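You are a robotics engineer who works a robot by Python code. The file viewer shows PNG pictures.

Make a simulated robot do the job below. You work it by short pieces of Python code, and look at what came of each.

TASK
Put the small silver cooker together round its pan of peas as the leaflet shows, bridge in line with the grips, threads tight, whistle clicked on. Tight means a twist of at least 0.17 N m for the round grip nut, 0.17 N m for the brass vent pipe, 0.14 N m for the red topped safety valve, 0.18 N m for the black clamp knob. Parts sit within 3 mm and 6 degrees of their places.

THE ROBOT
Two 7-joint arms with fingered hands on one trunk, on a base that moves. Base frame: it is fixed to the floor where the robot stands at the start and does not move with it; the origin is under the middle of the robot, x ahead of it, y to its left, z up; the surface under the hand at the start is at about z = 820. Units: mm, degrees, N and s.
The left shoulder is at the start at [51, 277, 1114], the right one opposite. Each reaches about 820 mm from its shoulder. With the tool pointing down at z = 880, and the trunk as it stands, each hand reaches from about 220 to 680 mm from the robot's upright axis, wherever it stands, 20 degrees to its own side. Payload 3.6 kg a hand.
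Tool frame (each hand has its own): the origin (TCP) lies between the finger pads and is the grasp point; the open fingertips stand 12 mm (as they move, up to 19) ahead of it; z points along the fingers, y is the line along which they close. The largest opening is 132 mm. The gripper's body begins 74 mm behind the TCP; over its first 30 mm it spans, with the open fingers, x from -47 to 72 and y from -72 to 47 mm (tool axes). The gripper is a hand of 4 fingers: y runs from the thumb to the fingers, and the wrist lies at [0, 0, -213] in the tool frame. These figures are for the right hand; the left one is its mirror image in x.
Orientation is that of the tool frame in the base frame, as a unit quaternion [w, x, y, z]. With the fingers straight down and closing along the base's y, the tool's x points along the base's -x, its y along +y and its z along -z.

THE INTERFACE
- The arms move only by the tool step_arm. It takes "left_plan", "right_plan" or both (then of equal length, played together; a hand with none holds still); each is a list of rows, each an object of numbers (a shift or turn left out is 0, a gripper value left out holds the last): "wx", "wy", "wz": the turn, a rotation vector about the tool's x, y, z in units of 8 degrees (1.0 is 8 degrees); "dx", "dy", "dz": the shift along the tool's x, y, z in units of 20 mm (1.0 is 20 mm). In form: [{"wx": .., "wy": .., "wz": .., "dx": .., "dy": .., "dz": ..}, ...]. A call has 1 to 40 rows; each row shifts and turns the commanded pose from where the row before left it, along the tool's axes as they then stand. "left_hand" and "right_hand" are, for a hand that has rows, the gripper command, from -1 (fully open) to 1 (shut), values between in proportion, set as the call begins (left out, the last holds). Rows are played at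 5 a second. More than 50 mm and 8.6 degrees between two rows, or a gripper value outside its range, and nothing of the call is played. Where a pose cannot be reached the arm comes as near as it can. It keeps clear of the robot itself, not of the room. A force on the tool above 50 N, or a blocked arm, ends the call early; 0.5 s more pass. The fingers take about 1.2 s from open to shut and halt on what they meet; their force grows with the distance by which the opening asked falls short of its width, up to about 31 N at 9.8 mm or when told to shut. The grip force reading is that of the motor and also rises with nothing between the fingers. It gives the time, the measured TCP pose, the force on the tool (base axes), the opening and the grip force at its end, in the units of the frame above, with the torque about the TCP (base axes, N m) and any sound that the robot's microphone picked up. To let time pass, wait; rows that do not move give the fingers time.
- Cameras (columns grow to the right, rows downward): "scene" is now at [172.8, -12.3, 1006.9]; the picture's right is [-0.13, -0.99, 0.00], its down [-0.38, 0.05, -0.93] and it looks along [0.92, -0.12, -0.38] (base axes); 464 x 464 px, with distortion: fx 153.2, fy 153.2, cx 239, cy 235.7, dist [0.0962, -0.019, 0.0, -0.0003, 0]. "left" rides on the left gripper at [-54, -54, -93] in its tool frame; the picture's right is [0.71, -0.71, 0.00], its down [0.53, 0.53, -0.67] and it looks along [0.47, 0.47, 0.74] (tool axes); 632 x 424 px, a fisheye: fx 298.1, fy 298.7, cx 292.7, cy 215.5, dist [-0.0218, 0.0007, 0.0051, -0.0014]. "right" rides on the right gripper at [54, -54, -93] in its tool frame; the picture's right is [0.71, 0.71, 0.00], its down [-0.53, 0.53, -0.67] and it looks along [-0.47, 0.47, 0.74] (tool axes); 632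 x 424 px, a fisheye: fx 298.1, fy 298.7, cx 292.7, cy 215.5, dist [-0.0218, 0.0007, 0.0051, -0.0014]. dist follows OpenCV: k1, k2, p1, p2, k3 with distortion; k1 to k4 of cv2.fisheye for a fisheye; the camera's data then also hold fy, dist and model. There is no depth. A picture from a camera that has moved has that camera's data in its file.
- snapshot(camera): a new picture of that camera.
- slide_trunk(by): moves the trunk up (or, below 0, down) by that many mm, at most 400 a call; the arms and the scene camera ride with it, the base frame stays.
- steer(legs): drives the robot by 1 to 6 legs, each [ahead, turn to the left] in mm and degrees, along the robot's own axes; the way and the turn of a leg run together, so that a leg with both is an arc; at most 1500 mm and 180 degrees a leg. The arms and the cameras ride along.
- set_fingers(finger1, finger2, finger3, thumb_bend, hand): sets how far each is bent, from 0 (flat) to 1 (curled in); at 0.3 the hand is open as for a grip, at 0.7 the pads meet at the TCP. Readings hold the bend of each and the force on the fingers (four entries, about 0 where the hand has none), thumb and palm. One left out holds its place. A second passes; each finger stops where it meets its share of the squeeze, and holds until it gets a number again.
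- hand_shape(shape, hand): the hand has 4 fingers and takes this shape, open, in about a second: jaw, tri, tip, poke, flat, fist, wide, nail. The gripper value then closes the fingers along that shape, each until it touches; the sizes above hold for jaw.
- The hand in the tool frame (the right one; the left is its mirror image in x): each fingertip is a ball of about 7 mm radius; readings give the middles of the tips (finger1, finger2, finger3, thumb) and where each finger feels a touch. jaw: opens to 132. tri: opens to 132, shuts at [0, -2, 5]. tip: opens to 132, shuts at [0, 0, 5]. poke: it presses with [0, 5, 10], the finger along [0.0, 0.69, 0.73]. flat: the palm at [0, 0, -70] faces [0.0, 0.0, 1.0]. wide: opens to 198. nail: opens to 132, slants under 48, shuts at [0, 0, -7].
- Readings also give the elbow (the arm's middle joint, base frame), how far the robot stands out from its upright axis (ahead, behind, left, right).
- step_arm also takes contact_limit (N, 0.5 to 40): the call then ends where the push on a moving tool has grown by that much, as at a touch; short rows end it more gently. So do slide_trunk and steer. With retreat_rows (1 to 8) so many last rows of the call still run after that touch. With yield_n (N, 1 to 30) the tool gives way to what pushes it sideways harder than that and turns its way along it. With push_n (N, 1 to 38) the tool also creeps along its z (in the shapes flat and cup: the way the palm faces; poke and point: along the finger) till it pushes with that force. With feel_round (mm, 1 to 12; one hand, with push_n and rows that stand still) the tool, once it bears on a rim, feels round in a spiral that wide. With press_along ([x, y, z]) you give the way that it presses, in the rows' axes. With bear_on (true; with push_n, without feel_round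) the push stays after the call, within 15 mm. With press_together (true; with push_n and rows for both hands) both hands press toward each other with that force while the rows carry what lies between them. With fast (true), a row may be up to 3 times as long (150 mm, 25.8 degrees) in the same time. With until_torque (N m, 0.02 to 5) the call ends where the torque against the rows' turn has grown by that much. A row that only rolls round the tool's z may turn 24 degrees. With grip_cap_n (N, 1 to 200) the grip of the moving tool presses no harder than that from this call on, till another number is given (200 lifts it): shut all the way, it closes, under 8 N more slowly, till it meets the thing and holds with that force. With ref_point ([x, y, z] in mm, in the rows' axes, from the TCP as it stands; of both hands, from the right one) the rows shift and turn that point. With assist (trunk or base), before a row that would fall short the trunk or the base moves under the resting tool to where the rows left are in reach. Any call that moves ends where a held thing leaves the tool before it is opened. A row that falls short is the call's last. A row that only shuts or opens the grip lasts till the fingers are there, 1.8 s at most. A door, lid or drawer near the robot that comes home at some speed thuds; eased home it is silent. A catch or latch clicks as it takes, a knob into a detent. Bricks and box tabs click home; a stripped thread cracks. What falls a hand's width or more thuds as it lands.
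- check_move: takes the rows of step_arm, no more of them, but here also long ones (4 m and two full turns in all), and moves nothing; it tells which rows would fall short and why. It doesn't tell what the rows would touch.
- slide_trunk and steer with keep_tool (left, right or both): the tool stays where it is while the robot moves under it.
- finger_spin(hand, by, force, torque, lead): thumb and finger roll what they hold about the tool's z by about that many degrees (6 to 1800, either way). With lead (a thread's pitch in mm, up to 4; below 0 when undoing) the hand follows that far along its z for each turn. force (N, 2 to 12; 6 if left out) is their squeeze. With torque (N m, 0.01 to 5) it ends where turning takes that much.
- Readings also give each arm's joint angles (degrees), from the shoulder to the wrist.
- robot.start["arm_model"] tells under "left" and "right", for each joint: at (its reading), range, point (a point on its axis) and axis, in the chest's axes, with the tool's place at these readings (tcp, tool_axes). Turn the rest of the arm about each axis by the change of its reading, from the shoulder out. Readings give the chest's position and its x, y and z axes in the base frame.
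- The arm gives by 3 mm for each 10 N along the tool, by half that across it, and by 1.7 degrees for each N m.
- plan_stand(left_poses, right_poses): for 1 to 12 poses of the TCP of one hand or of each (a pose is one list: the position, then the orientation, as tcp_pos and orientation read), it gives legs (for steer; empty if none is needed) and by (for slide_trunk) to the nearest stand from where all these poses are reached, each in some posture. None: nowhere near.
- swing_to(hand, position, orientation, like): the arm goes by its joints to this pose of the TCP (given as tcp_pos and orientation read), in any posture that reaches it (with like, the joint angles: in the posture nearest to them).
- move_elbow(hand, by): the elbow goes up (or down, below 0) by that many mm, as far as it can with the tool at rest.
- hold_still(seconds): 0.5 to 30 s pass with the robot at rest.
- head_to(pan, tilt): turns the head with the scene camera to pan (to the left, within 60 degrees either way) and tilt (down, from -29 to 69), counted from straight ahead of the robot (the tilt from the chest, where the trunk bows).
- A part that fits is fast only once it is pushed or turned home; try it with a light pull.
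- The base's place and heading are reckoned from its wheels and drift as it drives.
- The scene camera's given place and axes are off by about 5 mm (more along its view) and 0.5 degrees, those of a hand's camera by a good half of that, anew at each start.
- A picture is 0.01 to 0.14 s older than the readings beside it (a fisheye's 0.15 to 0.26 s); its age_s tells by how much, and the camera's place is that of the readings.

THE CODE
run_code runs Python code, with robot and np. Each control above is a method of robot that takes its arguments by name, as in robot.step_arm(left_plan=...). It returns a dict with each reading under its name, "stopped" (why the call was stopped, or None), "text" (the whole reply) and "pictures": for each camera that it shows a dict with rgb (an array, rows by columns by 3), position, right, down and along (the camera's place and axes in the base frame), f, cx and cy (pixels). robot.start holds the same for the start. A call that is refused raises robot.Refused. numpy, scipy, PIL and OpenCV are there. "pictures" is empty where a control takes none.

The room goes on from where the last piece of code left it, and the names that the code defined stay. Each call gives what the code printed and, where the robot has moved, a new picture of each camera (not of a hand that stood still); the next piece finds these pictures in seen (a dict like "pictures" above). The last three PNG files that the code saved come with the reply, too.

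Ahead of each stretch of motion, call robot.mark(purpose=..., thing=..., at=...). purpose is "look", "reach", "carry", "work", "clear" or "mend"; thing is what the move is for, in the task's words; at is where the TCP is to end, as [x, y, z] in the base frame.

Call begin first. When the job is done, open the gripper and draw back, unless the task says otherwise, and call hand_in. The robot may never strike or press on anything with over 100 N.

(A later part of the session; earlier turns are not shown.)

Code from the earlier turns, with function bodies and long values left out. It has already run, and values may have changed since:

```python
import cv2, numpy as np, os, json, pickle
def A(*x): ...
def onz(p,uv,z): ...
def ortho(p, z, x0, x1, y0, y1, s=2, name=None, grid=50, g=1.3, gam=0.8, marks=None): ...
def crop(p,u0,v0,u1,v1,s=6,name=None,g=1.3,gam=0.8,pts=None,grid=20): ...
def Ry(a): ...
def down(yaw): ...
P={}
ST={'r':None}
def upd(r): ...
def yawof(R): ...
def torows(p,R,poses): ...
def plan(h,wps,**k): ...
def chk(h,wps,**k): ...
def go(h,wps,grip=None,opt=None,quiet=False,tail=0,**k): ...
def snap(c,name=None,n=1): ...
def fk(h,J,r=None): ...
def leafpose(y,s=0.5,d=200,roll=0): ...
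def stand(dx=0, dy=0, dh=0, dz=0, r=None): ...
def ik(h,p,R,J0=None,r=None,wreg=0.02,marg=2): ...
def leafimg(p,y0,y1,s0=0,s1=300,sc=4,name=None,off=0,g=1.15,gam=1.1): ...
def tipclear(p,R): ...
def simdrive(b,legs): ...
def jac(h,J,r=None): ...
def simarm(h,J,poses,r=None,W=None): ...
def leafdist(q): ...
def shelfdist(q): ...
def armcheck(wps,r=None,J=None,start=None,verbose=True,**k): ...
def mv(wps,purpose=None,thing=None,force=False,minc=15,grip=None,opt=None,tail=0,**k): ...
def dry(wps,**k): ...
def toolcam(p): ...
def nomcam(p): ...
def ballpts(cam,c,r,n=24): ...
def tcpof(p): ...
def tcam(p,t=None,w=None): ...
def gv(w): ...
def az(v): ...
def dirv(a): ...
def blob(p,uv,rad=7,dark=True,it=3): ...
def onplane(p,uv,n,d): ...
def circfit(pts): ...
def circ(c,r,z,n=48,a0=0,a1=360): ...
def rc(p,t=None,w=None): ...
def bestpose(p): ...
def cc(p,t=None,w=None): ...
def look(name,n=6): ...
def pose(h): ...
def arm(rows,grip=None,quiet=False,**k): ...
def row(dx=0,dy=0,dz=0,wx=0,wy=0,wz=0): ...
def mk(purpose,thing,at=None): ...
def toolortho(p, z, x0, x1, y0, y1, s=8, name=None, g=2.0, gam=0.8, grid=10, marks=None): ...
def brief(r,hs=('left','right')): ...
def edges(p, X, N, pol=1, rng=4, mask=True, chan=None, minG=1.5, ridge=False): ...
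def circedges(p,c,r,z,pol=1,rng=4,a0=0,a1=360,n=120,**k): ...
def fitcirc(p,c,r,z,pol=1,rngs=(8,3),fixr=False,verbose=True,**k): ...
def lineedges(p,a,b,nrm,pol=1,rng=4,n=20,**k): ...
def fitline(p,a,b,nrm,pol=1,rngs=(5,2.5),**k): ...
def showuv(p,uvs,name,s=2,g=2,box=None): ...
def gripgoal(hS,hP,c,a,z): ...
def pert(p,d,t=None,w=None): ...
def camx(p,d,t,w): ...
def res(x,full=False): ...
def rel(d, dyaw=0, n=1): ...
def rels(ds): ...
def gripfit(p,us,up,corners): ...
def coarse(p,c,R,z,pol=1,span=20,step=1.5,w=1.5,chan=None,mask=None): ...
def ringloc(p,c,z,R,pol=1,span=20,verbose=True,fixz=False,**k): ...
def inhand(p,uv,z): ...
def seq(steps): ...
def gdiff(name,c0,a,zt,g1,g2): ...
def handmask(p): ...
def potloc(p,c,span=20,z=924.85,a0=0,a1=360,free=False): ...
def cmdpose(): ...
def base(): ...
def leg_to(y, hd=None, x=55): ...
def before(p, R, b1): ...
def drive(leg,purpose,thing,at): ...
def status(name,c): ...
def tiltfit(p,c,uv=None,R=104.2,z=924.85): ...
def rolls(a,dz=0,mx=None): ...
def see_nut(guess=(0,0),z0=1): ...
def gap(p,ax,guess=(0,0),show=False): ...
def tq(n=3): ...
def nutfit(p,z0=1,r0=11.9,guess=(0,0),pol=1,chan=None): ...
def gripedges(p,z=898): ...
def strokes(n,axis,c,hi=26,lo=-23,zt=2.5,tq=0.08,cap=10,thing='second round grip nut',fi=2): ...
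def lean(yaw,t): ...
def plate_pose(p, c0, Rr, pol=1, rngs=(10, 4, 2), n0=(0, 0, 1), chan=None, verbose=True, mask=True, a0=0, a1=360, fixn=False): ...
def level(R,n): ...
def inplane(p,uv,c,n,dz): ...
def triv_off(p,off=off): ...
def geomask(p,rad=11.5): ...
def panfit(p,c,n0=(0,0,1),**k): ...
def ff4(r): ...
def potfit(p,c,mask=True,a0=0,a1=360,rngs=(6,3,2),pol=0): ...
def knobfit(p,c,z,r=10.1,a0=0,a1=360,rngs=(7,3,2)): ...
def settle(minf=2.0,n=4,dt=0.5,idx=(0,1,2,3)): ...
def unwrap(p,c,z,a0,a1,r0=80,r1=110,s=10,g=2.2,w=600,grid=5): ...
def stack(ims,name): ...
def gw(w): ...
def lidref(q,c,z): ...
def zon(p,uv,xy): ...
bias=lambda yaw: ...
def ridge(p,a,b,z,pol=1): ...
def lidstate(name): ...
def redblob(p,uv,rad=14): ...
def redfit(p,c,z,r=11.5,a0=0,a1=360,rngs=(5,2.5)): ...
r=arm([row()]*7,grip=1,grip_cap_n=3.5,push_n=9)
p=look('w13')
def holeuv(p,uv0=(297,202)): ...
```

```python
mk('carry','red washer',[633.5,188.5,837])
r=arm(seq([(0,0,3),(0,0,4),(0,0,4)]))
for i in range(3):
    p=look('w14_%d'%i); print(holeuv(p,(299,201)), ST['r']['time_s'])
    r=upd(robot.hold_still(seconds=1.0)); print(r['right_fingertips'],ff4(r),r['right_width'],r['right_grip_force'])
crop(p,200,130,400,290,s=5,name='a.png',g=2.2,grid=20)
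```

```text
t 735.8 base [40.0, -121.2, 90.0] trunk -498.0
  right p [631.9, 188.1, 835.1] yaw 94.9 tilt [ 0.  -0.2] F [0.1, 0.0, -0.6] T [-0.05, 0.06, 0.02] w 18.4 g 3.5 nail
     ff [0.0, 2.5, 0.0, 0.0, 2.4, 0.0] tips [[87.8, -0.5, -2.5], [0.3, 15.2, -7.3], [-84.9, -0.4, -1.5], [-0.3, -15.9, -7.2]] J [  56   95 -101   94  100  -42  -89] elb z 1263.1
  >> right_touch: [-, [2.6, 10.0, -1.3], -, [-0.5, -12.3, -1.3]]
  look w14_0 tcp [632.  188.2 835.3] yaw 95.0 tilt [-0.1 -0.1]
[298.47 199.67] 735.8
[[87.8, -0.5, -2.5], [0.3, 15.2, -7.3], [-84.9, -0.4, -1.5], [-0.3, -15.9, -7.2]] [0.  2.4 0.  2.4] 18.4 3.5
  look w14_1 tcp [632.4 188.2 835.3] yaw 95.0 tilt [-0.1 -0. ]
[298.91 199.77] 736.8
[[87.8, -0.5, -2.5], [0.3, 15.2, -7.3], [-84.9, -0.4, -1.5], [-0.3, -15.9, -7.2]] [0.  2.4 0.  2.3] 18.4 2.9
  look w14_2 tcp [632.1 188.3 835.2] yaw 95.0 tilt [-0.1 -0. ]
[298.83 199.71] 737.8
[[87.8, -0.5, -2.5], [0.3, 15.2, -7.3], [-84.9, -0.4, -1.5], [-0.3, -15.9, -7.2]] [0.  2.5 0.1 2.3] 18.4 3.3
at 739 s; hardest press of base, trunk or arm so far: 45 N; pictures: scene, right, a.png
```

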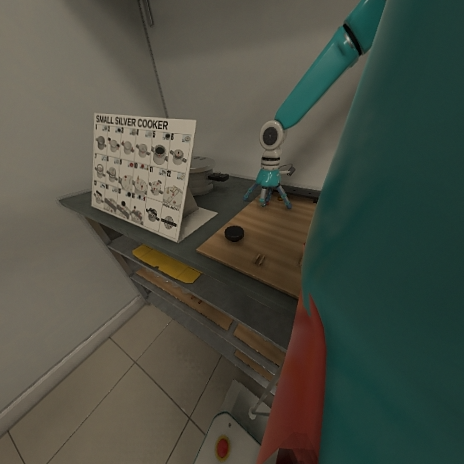

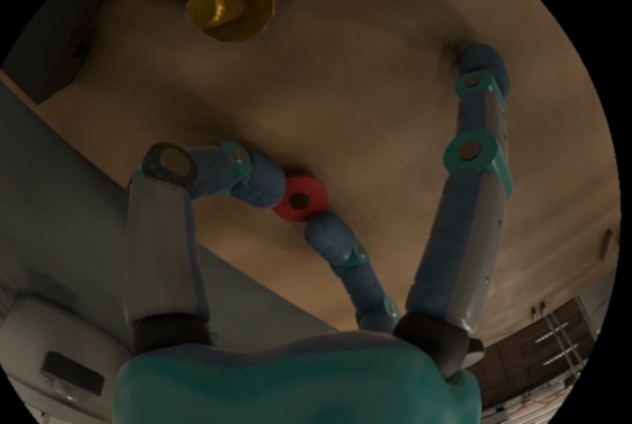

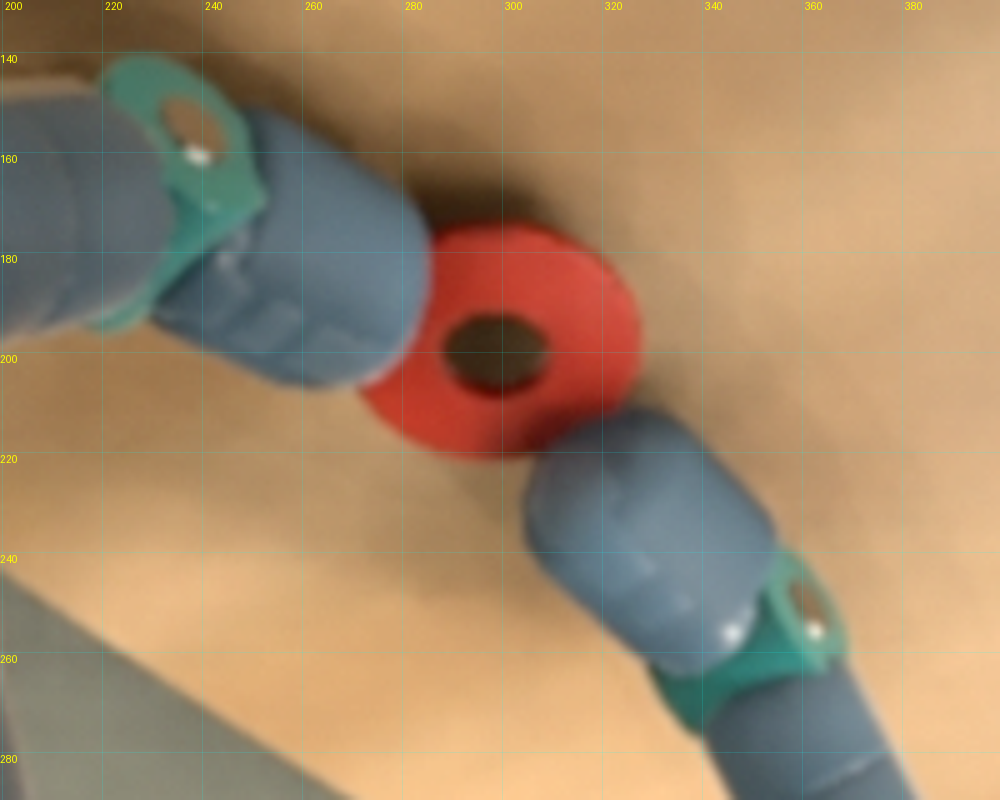

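```python
def slowpath(d,dyaw,vmax=8,ramp=3,y0=0.0):
    # smooth straight move in base frame, trapezoid speed
    L=max(np.linalg.norm(d),abs(dyaw)*2.5); n=int(np.ceil(L/vmax))+ramp
    w=np.minimum(np.minimum(np.arange(1,n+1),np.arange(n,0,-1))/(ramp+1),1.0); w/=w.sum()
    s=np.cumsum(w); sy=np.clip((s-y0)/(1-y0),0,1); wy=np.diff(np.r_[0,sy])
    return seq([(d[0]*a,d[1]*a,d[2]*a,dyaw*b) for a,b in zip(w,wy)])
p0,R0=pose('right'); tgt=A([650,205,995])
mk('carry','red washer',tgt)
rows=slowpath(tgt-p0,-48,y0=0.22); print(len(rows))
r=arm(rows)
p=look('w15'); print(holeuv(p,(299,200)))
crop(p,200,130,400,290,s=5,name='a.png',g=2.2,grid=20)
```

```text
24
t 743.9 base [40.0, -121.2, 90.0] trunk -498.0
  right p [652.7, 204.4, 994.9] yaw 46.8 tilt [ 0.1 -0.2] F [0.0, -0.1, 0.7] T [0.0, -0.02, -0.03] w 18.4 g 3.7 nail
     ff [0.0, 2.3, 0.1, 0.0, 2.5, 0.0] tips [[87.8, -0.5, -2.5], [0.3, 15.2, -7.3], [-84.9, -0.4, -1.5], [-0.3, -15.9, -7.2]] J [ 67 108 -90  97 106 -66 -48] elb z 1319.8
  >> right_touch: [-, [2.1, 10.1, -1.3], -, [0.7, -12.0, -1.2]]
  look w15 tcp [652.1 205.1 994.5] yaw 46.8 tilt [ 0.  -0.2]
[298.22 198.89]
at 744 s; hardest press of base, trunk or arm so far: 45 N; pictures: scene, right, a.png
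```

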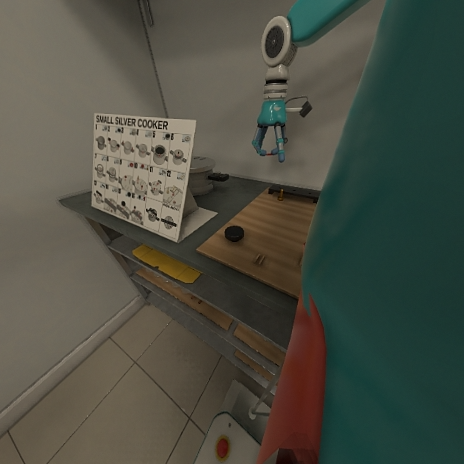

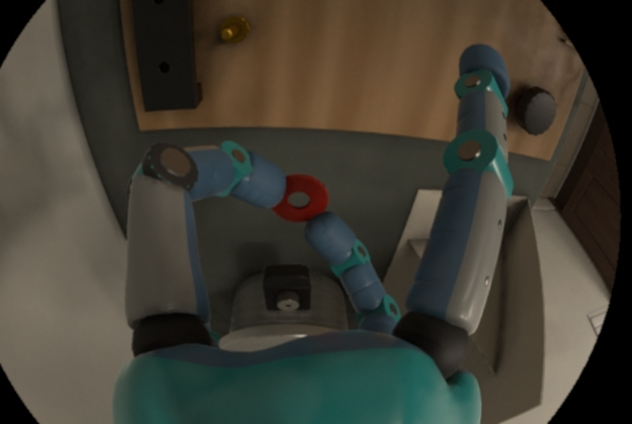

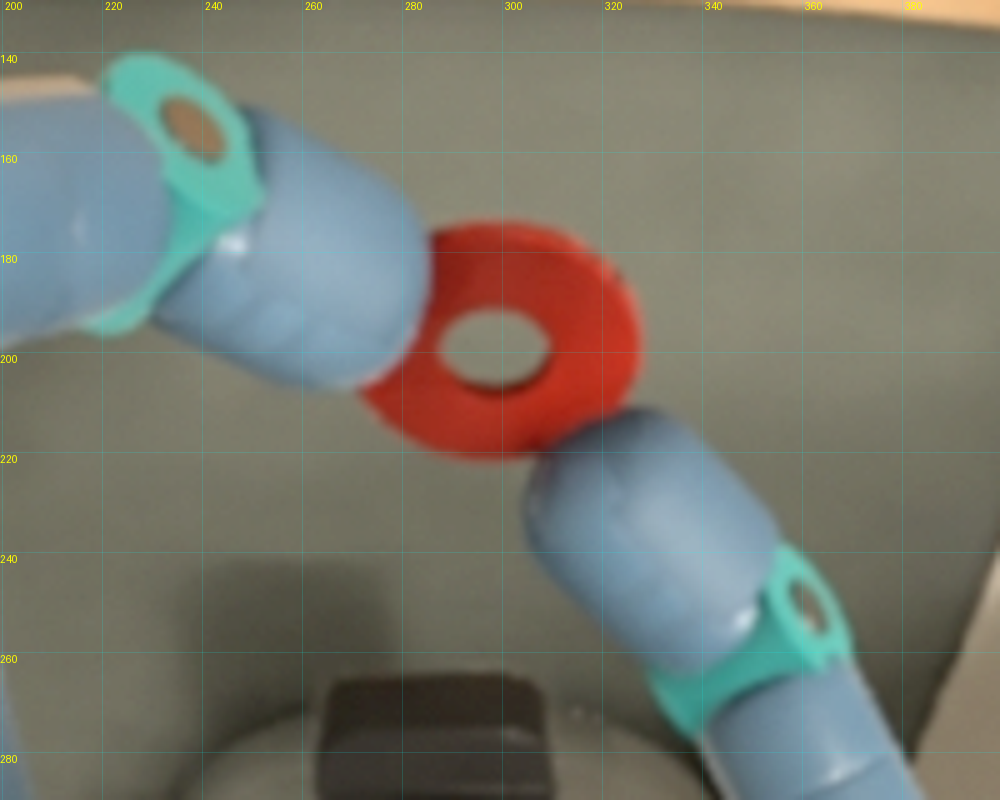

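```python
leg,b1=leg_to(215,x=38); print(leg,b1)
mk('carry','red washer',[648,545,995])
r=upd(robot.steer(legs=[leg],contact_limit=15)); brief(r,'right')
p=look('w16'); print(holeuv(p,(299,200)))
crop(p,0,0,632,424,s=2,name='a.png',g=1.5,grid=100)
```

```text
[336.2, 0.6816788061047703] [ 38.   214.99  90.68]
t 751.0 base [39.6, 206.7, 90.4] trunk -498.0
  right p [646.9, 536.8, 994.8] yaw 47.1 tilt [-0.1 -0.4] F [0.1, -0.3, 0.2] T [-0.01, 0.01, -0.01] w 18.4 g 3.8 nail
     ff [0.0, 2.4, 0.0, 0.1, 2.4, 0.0] tips [[87.8, -0.5, -2.5], [0.3, 15.2, -7.3], [-84.9, -0.4, -1.5], [-0.3, -15.9, -7.2]] J [ 67 109 -90  97 106 -66 -48] elb z 1317.4
  >> right_touch: [-, [2.0, 9.7, -1.0], -, [0.5, -12.4, -0.9]]
  look w16 tcp [647.1 537.  994.4] yaw 47.1 tilt [ 0.  -0.3]
[298.4  198.93]
at 751 s; hardest press of base, trunk or arm so far: 45 N; pictures: scene, right, left, a.png
```

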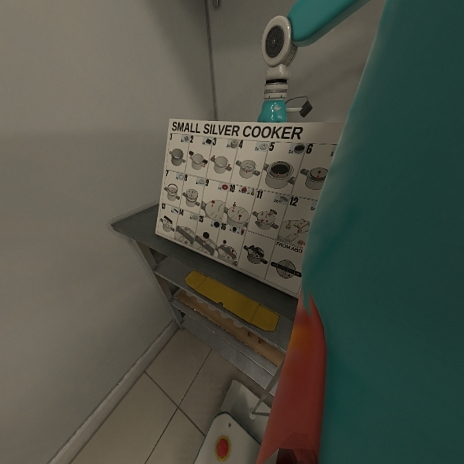

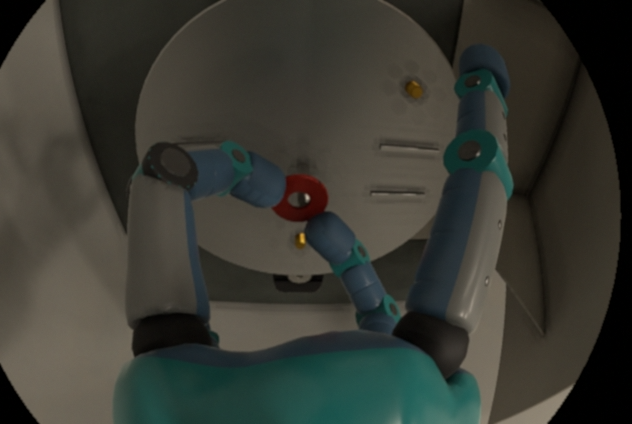

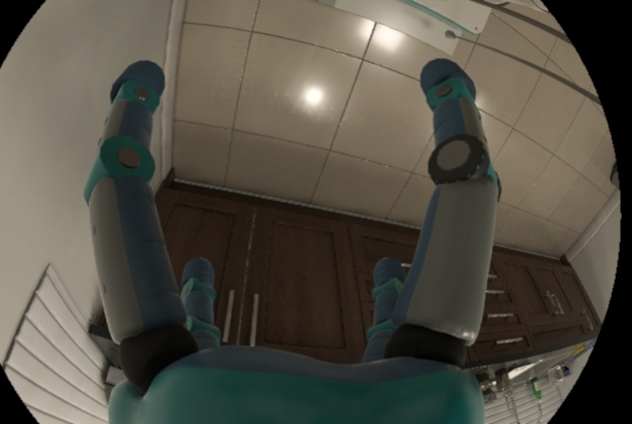

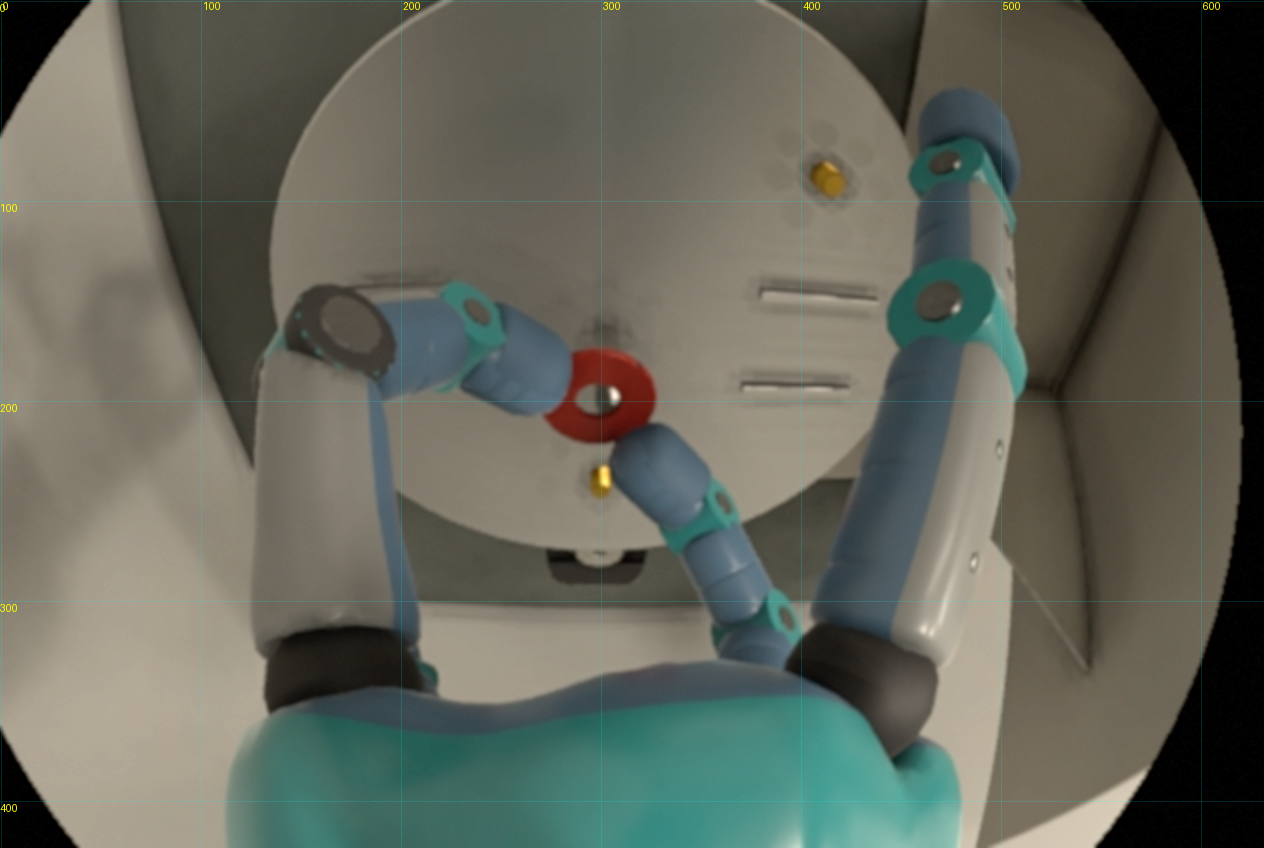

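```python
p=P['w16']
c,n=plate_pose(p,A([643,557,934]),108.1,pol=0,mask=geomask(p),fixn=True)
print(c,n)
ortho(p,934,540,700,480,660,s=6,name='a.png',grid=10,g=1.6)
# washer pose in hand: outer rim & hole via red mask contour
import cv2
def redcontours(p,box=(255,160,345,240),thr=0.5,s=6):
    im=p['rgb'].astype(np.float32)[box[1]:box[3],box[0]:box[2]]
    red=(im[...,0]-im[...,1])/(im[...,0]+im[...,1]+10)
    big=cv2.resize(red,None,fx=s,fy=s,interpolation=cv2.INTER_CUBIC)
    hi=np.percentile(big,95)
    m=(big>hi*thr).astype('uint8')
    cs,h=cv2.findContours(m,cv2.RETR_CCOMP,cv2.CHAIN_APPROX_NONE)
    return [((c[:,0,:]+0.5)/s-0.5+A([box[0],box[1]])) for c in cs if len(c)>60]
cs=redcontours(p); print([len(c) for c in cs])
for c_ in cs:
    q=np.array([inhand(p,uv,-0.8) for uv in c_[::3]])
    print(circfit(q[:,:2]))
toolortho(p,-1.2,-25,25,-25,25,s=16,name='b.png',grid=5)
```

```text
Traceback (most recent call last):
  File "code227", line 3, in <module>
    c,n=plate_pose(p,A([643,557,934]),108.1,pol=0,mask=geomask(p),fixn=True)
        ~~~~~~~~~~^^^^^^^^^^^^^^^^^^^^^^^^^^^^^^^^^^^^^^^^^^^^^^^^^^^^^^^^^^
  File "code123", line 15, in plate_pose
    if verbose: print('  disc centre',c.round(2),'tilt',(n[:2]*57.3).round(1),'n',len(uv),'med %.2f'%np.median(abs(s.fun)),'| in tool',(p['tR'].T@(c-p['tp'])).round(2))
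                                                                                                                                        ~^^^^^^
KeyError: 'tR'
at 751 s; hardest press of base, trunk or arm so far: 45 N; pictures: none, as the robot has not moved
```

```python
p=cc(P['w16'])
c,n=plate_pose(p,A([643,557,934]),108.1,pol=0,mask=geomask(p),fixn=True)
print(c,n)
ortho(p,934,540,700,480,660,s=6,name='a.png',grid=10,g=1.6)
import cv2
def redcontours(p,box=(255,160,345,240),thr=0.5,s=6):
    im=p['rgb'].astype(np.float32)[box[1]:box[3],box[0]:box[2]]
    red=(im[...,0]-im[...,1])/(im[...,0]+im[...,1]+10)
    big=cv2.resize(red,None,fx=s,fy=s,interpolation=cv2.INTER_CUBIC)
    hi=np.percentile(big,95)
    m=(big>hi*thr).astype('uint8')
    cs,h=cv2.findContours(m,cv2.RETR_CCOMP,cv2.CHAIN_APPROX_NONE)
    return [((c[:,0,:]+0.5)/s-0.5+A([box[0],box[1]])) for c in cs if len(c)>60]
cs=redcontours(p); print([len(c) for c in cs])
for c_ in cs:
    q=np.array([inhand(p,uv,-0.8) for uv in c_[::3]])
    print(circfit(q[:,:2]))
toolortho(p,-1.2,-25,25,-25,25,s=16,name='b.png',grid=5)
```

```text
disc centre [641.97 556.14 935.12] tilt [ 0. -0.] n 60 med 0.05 | in tool [-10.73  16.99  59.23]
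[641.97 556.14 935.12] [ 0. -0.  1.]
[896, 340]
(array([ 2.79, -0.56, 11.2 ]), np.float64(1.4089984153707198))
(array([ 2.17, -1.29,  4.34]), np.float64(0.31531412367949196))
at 751 s; hardest press of base, trunk or arm so far: 45 N; pictures: a.png, b.png
```

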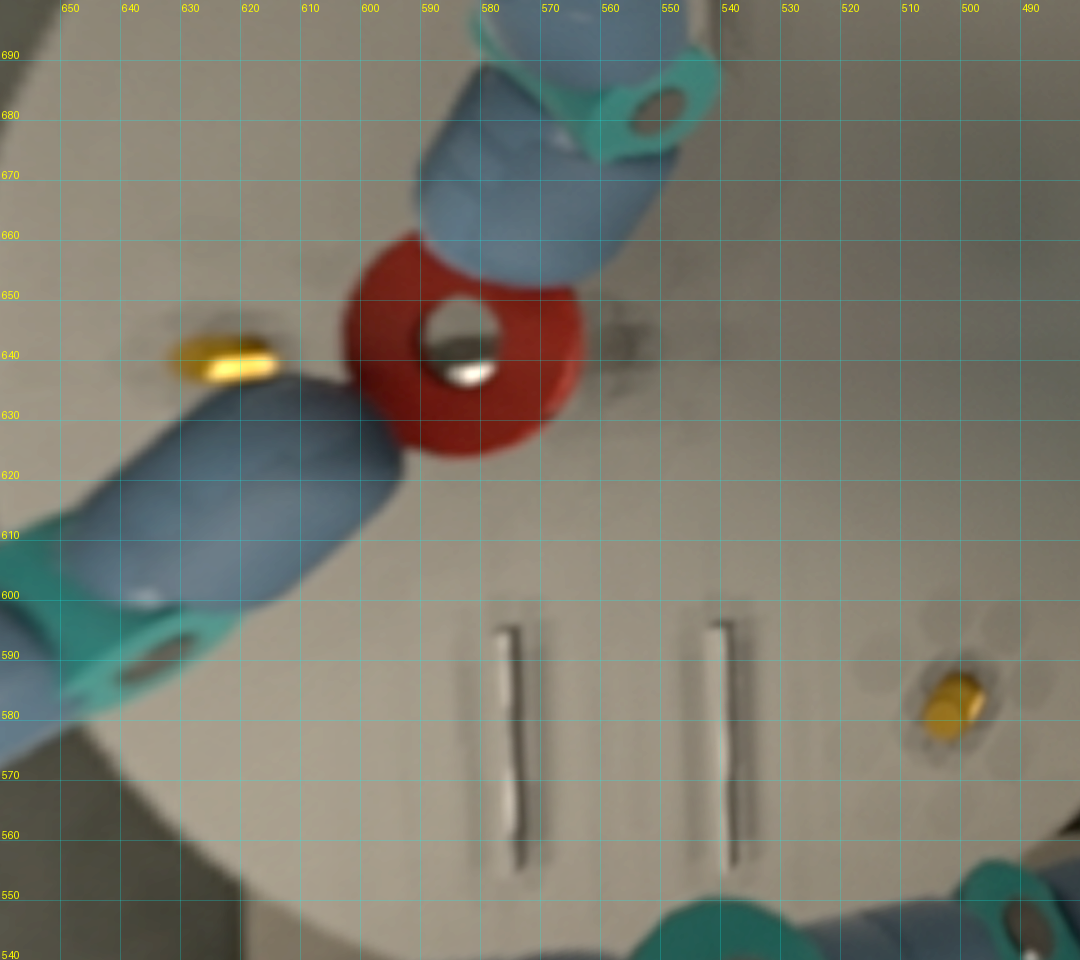

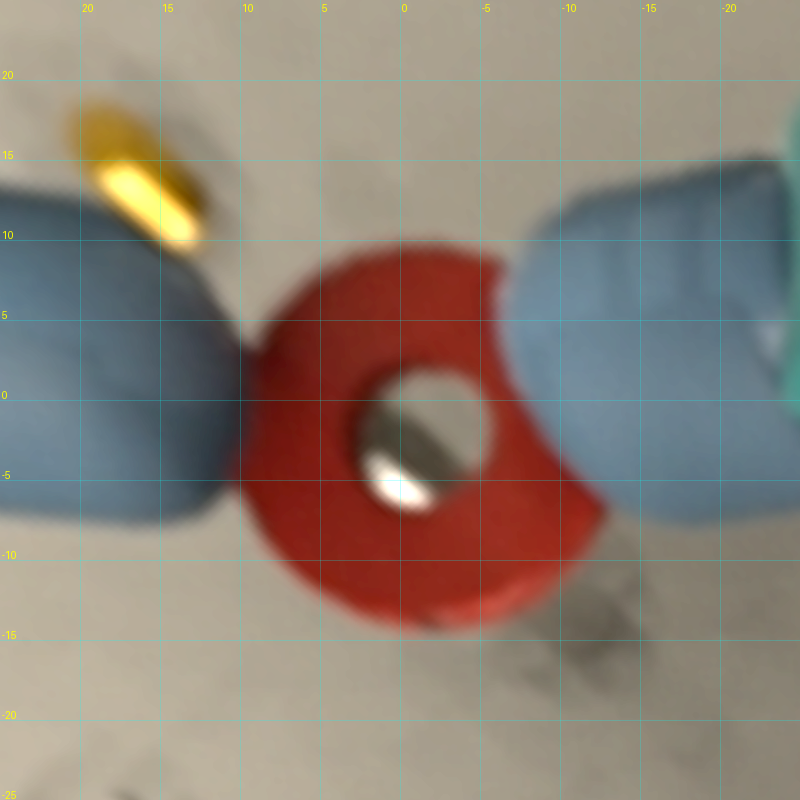

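```python
HW=A([1.9,-1.0,-0.3])
p0,R0=pose('right')
Rt=down(47)@Ry(3.5)
print(Rt.round(3))
NIP=A([640.8,616.5,944.5])
tgt=NIP+A([0,0,12])-Rt@HW
def glide(wps,vmax=8,ramp=3):
    # wps: list of (p,R); smooth polyline with trapezoid speed, rows in tool axes
    from scipy.spatial.transform import Rotation as Ro, Slerp
    from scipy.ndimage import gaussian_filter1d
    p0,R0=pose('right'); ps=[p0]+[w[0] for w in wps]; Rs=[R0]+[w[1] for w in wps]
    seg=[max(np.linalg.norm(ps[i+1]-ps[i]),np.degrees(np.linalg.norm(Ro.from_matrix(Rs[i].T@Rs[i+1]).as_rotvec()))*2.0) for i in range(len(wps))]
    S=np.r_[0,np.cumsum(seg)]; n=int(np.ceil(S[-1]/vmax))+ramp
    w=np.minimum(np.minimum(np.arange(1,n+1),np.arange(n,0,-1))/(ramp+1),1.0); s=np.r_[0,np.cumsum(w)/w.sum()*S[-1]]
    s=np.clip(s,0,S[-1])
    Q=np.array([np.interp(s,S,[q[k] for q in ps]) for k in range(3)]).T
    if len(wps)>1 and n>5:
        Qs=Q.copy(); Qs[1:-1]=0.25*Q[:-2]+0.5*Q[1:-1]+0.25*Q[2:]; Q=Qs
    Rr=Slerp(S,Ro.from_matrix(np.array(Rs)))(s).as_matrix()
    rows=[]
    for i in range(n):
        d=Rr[i].T@(Q[i+1]-Q[i]); a=np.degrees(Ro.from_matrix(Rr[i].T@Rr[i+1]).as_rotvec())
        rows.append(row(d[0],d[1],d[2],a[0],a[1],a[2]))
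    return rows
wps=[(A([643,592,985]),down(47)@Ry(2.5)),(tgt,Rt)]
dry(wps)
mk('carry','red washer',tgt)
r=arm(glide(wps))
p=cc(look('w17')); print(holeuv(p,(299,200)))
crop(p,220,110,380,250,s=6,name='a.png',g=1.8,grid=20)
ortho(p,935,620,660,595,640,s=16,name='b.png',grid=5,g=1.6)
```

```text
[[-0.68 -0.73 -0.04]
 [-0.73  0.68 -0.04]
 [ 0.06  0.   -1.  ]]
clear: shelf 117 leaflet arm 89 hand 91 | elbow z 1272..1310 end [ 606.  362. 1272.] J [ 67.  90. -89.  76. 110. -70. -51.] err 0.0
every row is in reach
t 754.3 base [39.6, 206.7, 90.4] trunk -498.0
  right p [640.5, 618.9, 954.3] yaw 47.1 tilt [-2.  -2.4] F [-0.3, -0.3, -0.5] T [-0.01, -0.02, -0.01] w 18.6 g 3.7 nail
     ff [0.0, 2.4, 0.0, 0.0, 2.5, 0.1] tips [[87.8, -0.5, -2.5], [0.3, 15.2, -7.3], [-84.9, -0.4, -1.5], [-0.3, -15.9, -7.2]] J [ 66  90 -88  77 109 -70 -51] elb z 1269.6
  >> right_touch: [-, [2.5, 10.0, -0.9], -, [0.3, -12.9, -1.0]]
  look w17 tcp [640.3 618.  954.5] yaw 47.1 tilt [-2.1 -2.3]
[298.36 199.18]
at 754 s; hardest press of base, trunk or arm so far: 45 N; pictures: scene, right, a.png, b.png
```

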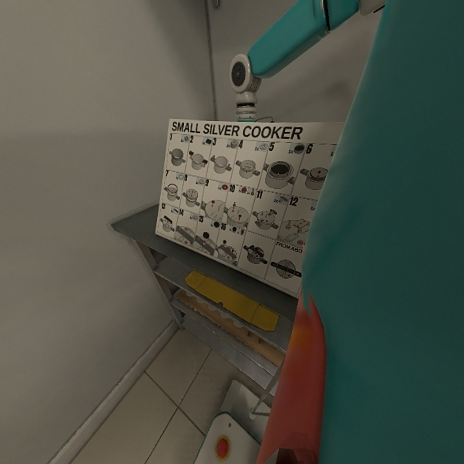

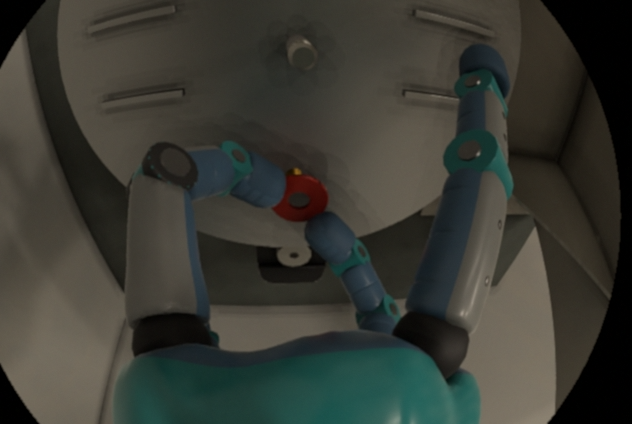

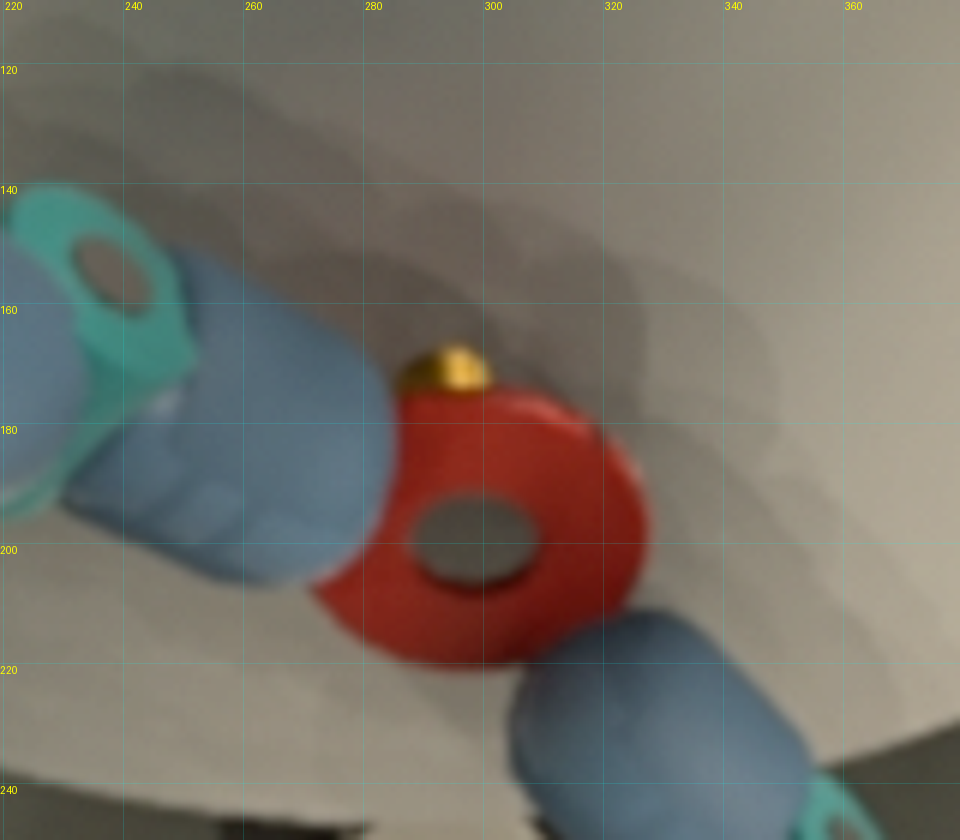

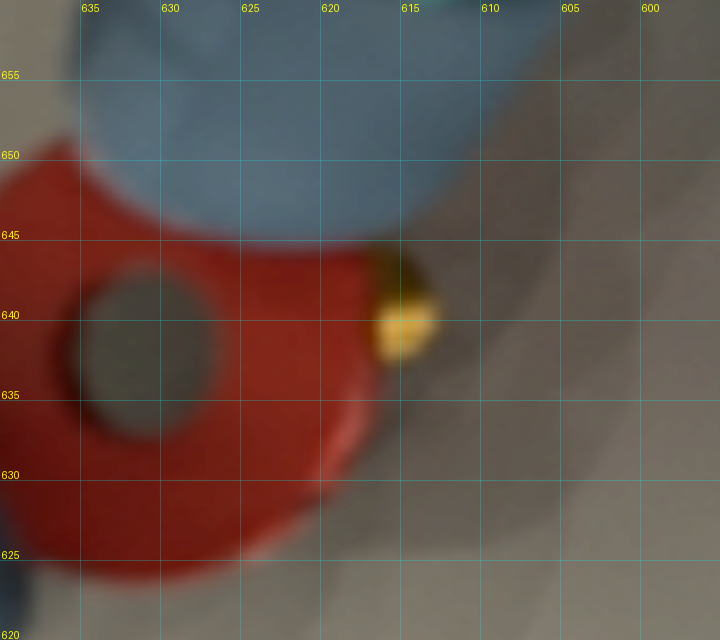

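```python
p=P['w17']
c,n=plate_pose(p,A([642,556,935]),108.1,pol=0,mask=geomask(p),fixn=True)
print('hole',p['tp']+p['tR']@HW)
for z in (933.5,934.5,935.5):
    print(z,[onz(p,uv,z).round(1) for uv in [(295.0,167.0),(285.5,173.8),(301.7,173.5)]])
ortho(p,c[2],560,730,520,600,s=6,name='a.png',grid=10,g=2)
```

```text
Traceback (most recent call last):
  File "code230", line 3, in <module>
    c,n=plate_pose(p,A([642,556,935]),108.1,pol=0,mask=geomask(p),fixn=True)
        ~~~~~~~~~~^^^^^^^^^^^^^^^^^^^^^^^^^^^^^^^^^^^^^^^^^^^^^^^^^^^^^^^^^^
  File "code123", line 15, in plate_pose
    if verbose: print('  disc centre',c.round(2),'tilt',(n[:2]*57.3).round(1),'n',len(uv),'med %.2f'%np.median(abs(s.fun)),'| in tool',(p['tR'].T@(c-p['tp'])).round(2))
                                                                                                                                        ~^^^^^^
KeyError: 'tR'
at 754 s; hardest press of base, trunk or arm so far: 45 N; pictures: none, as the robot has not moved
```

```python
_look0=look
def look(name,n=6):
    p=_look0(name,n); q=cc(p); q.setdefault('tp',p.get('tp')); P[name]=q; return q
p=cc(P['w17']); P['w17']=p
print([k for k in p])
c,n=plate_pose(p,A([642,556,935]),108.1,pol=0,mask=geomask(p),fixn=True)
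print('hole',p['tp']+p['tR']@HW, p['tp'])
for z in (933.5,934.5,935.5):
    print(z,[onz(p,uv,z).round(1) for uv in [(295.0,167.0),(285.5,173.8),(301.7,173.5)]])
ortho(p,c[2],560,730,520,600,s=6,name='a.png',grid=10,g=2)
```

```text
['position', 'right', 'down', 'along', 'f', 'cx', 'cy', 'fy', 'dist', 'model', 'age_s', 'rgb', 'st', 'raw', 'tp', 'tR']
  disc centre [642.39 556.63 934.14] tilt [-0.  0.] n 48 med 0.05 | in tool [ 42.4  -43.32  22.74]
hole [639.73 615.99 954.9 ] [640.28 618.05 954.49]
933.5 [array([640.3, 613.3, 933.5]), array([644.6, 617.1, 933.5]), array([637. , 616.8, 933.5])]
934.5 [array([640.4, 612.7, 934.5]), array([644.6, 616.4, 934.5]), array([637.1, 616.2, 934.5])]
935.5 [array([640.4, 612.2, 935.5]), array([644.7, 615.8, 935.5]), array([637.2, 615.6, 935.5])]
at 754 s; hardest press of base, trunk or arm so far: 45 N; pictures: a.png
```

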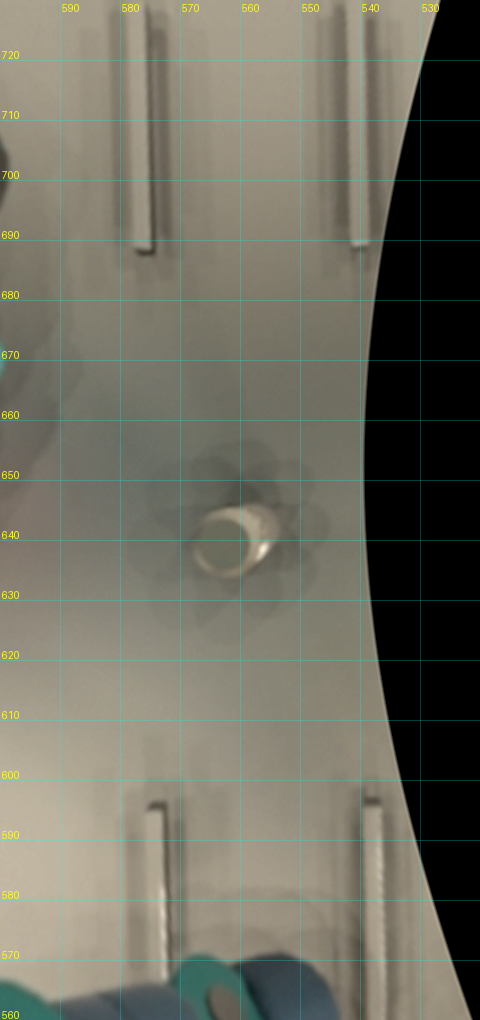

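```python
mk('carry','red washer',[641.5,618.7,946.5])
r=arm(seq([(0.5,0.3,-2),(0.4,0.3,-3),(0.2,0.1,-2),(0,0,-1)]),contact_limit=2)
p=look('w18')
c,n=plate_pose(p,A([642,556,935]),108.1,pol=0,mask=geomask(p),fixn=True)
print('hole',p['tp']+p['tR']@HW, p['tp'],holeuv(p,(299,200)))
crop(p,250,150,350,240,s=10,name='a.png',g=2.2,grid=10)
```

```text
t 755.5 base [39.6, 206.7, 90.4] trunk -498.0
  right p [641.3, 620.1, 947.0] yaw 47.2 tilt [-2.5 -2.6] F [-0.9, 0.5, -0.3] T [-0.04, 0.01, -0.02] w 18.0 g 3.0 nail
     ff [0.0, 2.4, 0.0, 0.1, 2.5, 0.0] tips [[87.8, -0.5, -2.5], [0.3, 15.2, -7.3], [-84.9, -0.4, -1.5], [0.1, -15.3, -7.8]] J [ 65  89 -88  75 109 -69 -52] elb z 1265.8
  >> right_touch: [-, [1.0, 11.4, -1.1], -, [-0.3, -11.6, -1.3]]
  look w18 tcp [641.6 619.6 946.3] yaw 47.2 tilt [-2.5 -2.6]
  disc centre [642.33 555.9  933.97] tilt [-0.  0.] n 46 med 0.04 | in tool [ 45.28 -43.85  15.19]
hole [641.01 617.49 946.73] [641.55 619.55 946.31] [299.81 200.34]
at 755 s; hardest press of base, trunk or arm so far: 45 N; pictures: scene, right, a.png
```

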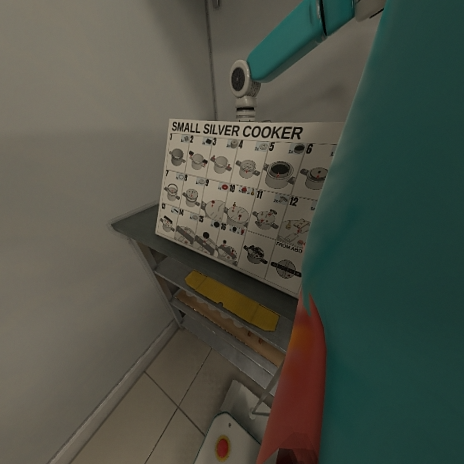

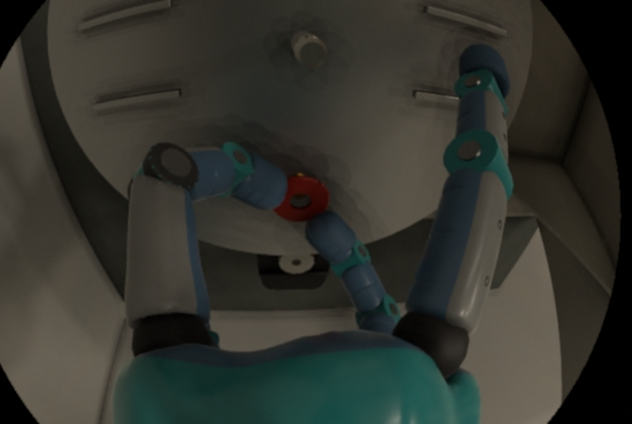

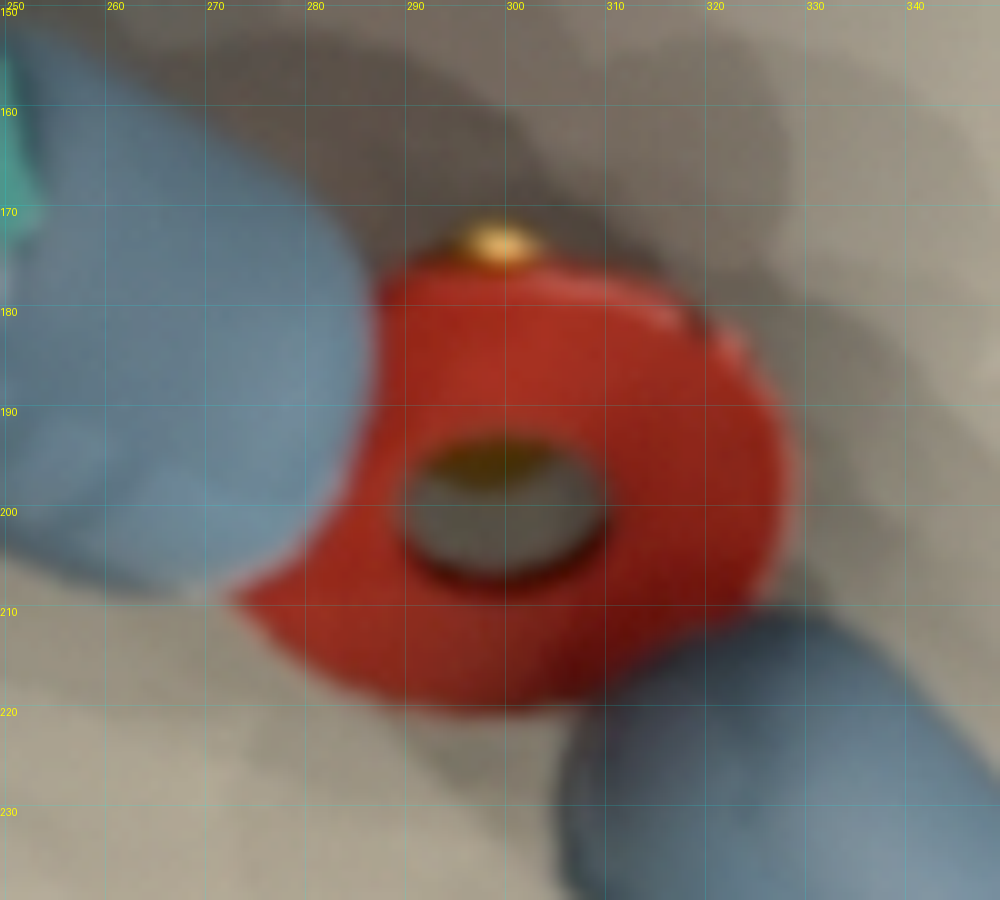

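```python
p=P['w18']
hw=inhand(p,(299.6,200.2),-0.5); print('hw',hw, p['tp']+p['tR']@hw)
print('base near',onz(p,(299,171.8),934))
for z in (942,943,944): print(z,'top far',onz(p,(298.0,198.7),z))
for nm in ['w16','s0']:
    q=P[nm]
    if nm=='w16': print([ (z,onz(q,(300.3,247.6),z).round(1)) for z in (942,943,944)], onz(q,(300.5,232),935))
crop(P['w16'],280,220,320,260,s=20,name='a.png',g=1.5,grid=5)
```

```text
hw [ 1.93 -0.44 -0.5 ] [640.59 617.86 946.93]
base near [640.26 612.14 934.  ]
942 top far [640.8  620.69 942.  ]
943 top far [640.89 619.96 943.  ]
944 top far [640.99 619.24 944.  ]
[(942, array([637.9, 620.8, 942. ])), (943, array([638. , 619.7, 943. ])), (944, array([638. , 618.6, 944. ]))] [638.12 611.82 935.  ]
at 755 s; hardest press of base, trunk or arm so far: 45 N; pictures: a.png
```

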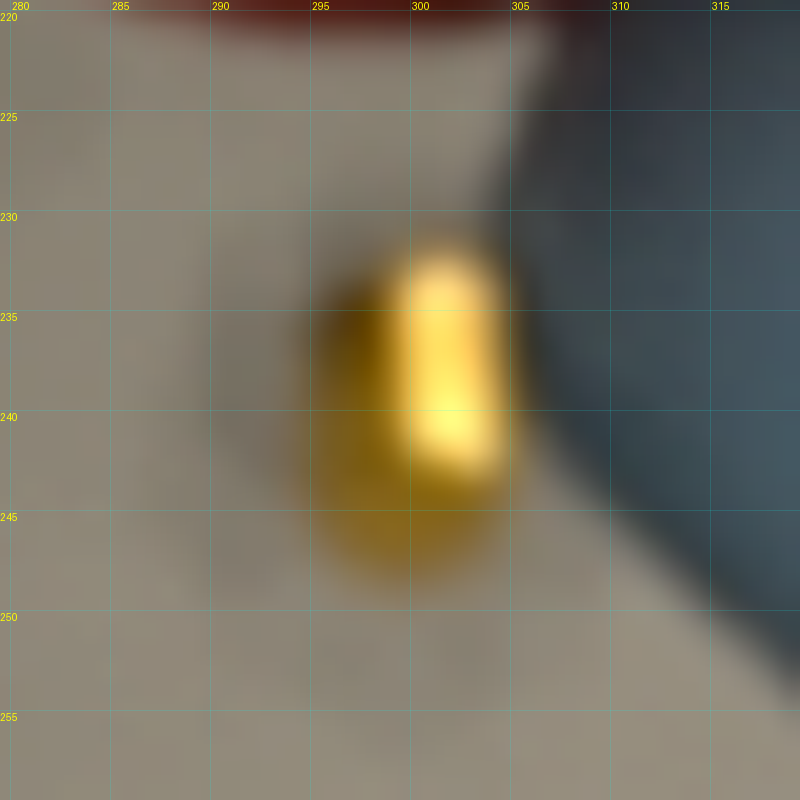

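```python
r=arm(seq([(0.1,-0.8,-0.7),(0.0,-0.8,-0.8)]),contact_limit=2)
p=look('w19')
crop(p,250,150,350,240,s=10,name='a.png',g=2.2,grid=10)
print(p['tp'],holeuv(p,(299,200)))
```

```text
t 756.2 base [39.6, 206.7, 90.4] trunk -498.0
  right p [642.2, 617.2, 944.6] yaw 47.1 tilt [-2.5 -2.6] F [0.2, -0.4, 0.4] T [-0.02, 0.01, -0.02] w 17.7 g 3.4 nail
     ff [0.0, 2.9, 0.1, 0.0, 3.1, 0.0] tips [[87.8, -0.5, -2.5], [0.3, 15.2, -7.3], [-84.9, -0.4, -1.5], [0.5, -16.2, -6.6]] J [ 65  89 -88  75 109 -69 -52] elb z 1268.0
  >> right_touch: [-, [0.9, 11.2, -1.6], -, [-0.3, -11.1, -0.4]]
  look w19 tcp [642.6 617.2 945.1] yaw 47.1 tilt [-2.5 -2.6]
[642.6  617.2  945.09] [299.54 200.44]
at 756 s; hardest press of base, trunk or arm so far: 45 N; pictures: scene, a.png
```

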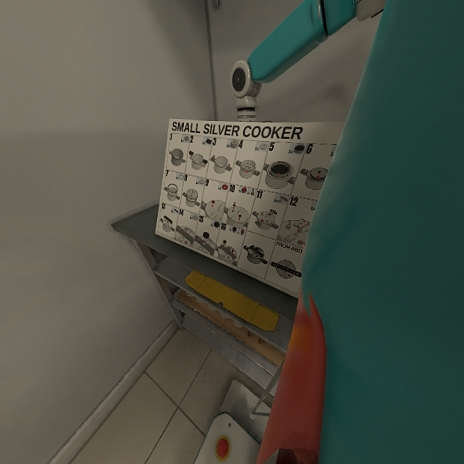

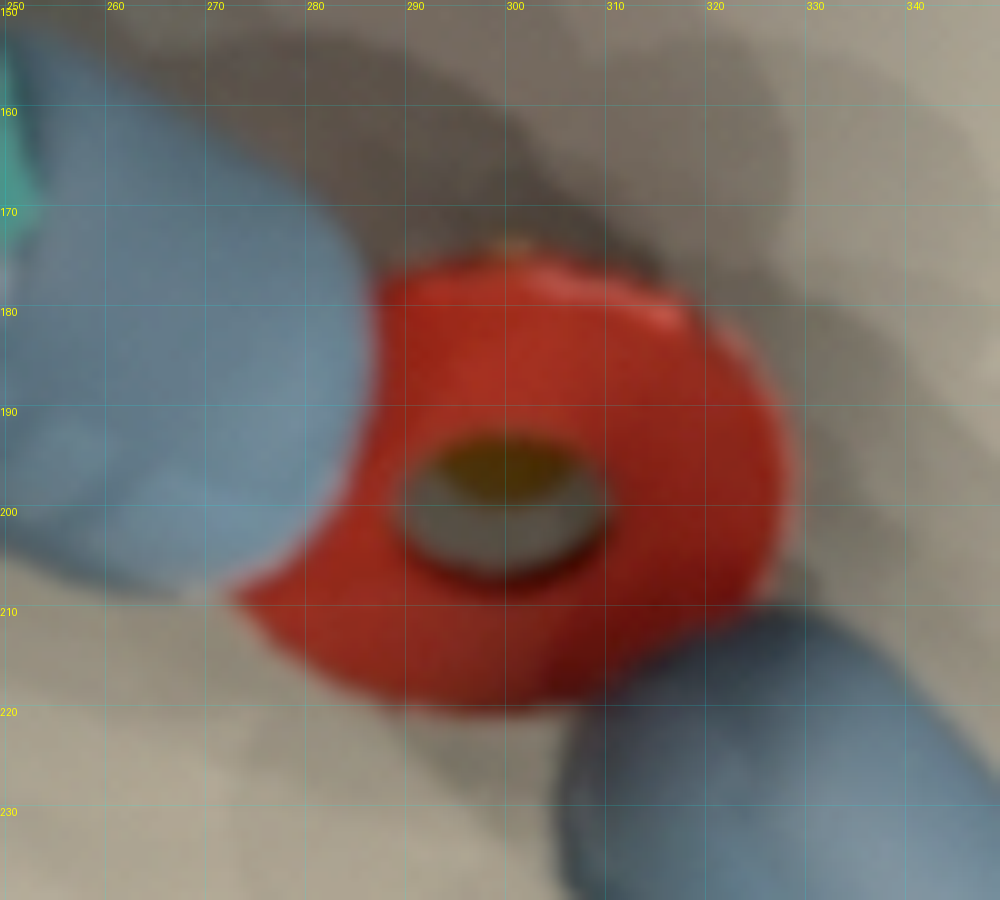

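```python
r=upd(robot.hold_still(seconds=0.5))
p=look('w20')
crop(p,250,150,350,240,s=10,name='a.png',g=2.2,grid=10)
print(p['tp'],holeuv(p,(299,200)))
c,n=plate_pose(p,A([642,556,935]),108.1,pol=0,mask=geomask(p),fixn=True)
print('hole',p['tp']+p['tR']@hw)
```

```text
look w20 tcp [642.5 617.2 945.1] yaw 47.1 tilt [-2.5 -2.6]
[642.49 617.25 945.13] [298.43 199.74]
  disc centre [642.03 555.76 934.11] tilt [-0.  0.] n 44 med 0.04 | in tool [ 44.56 -41.54  13.81]
hole [641.52 615.56 945.76]
at 757 s; hardest press of base, trunk or arm so far: 45 N; pictures: scene, a.png
```

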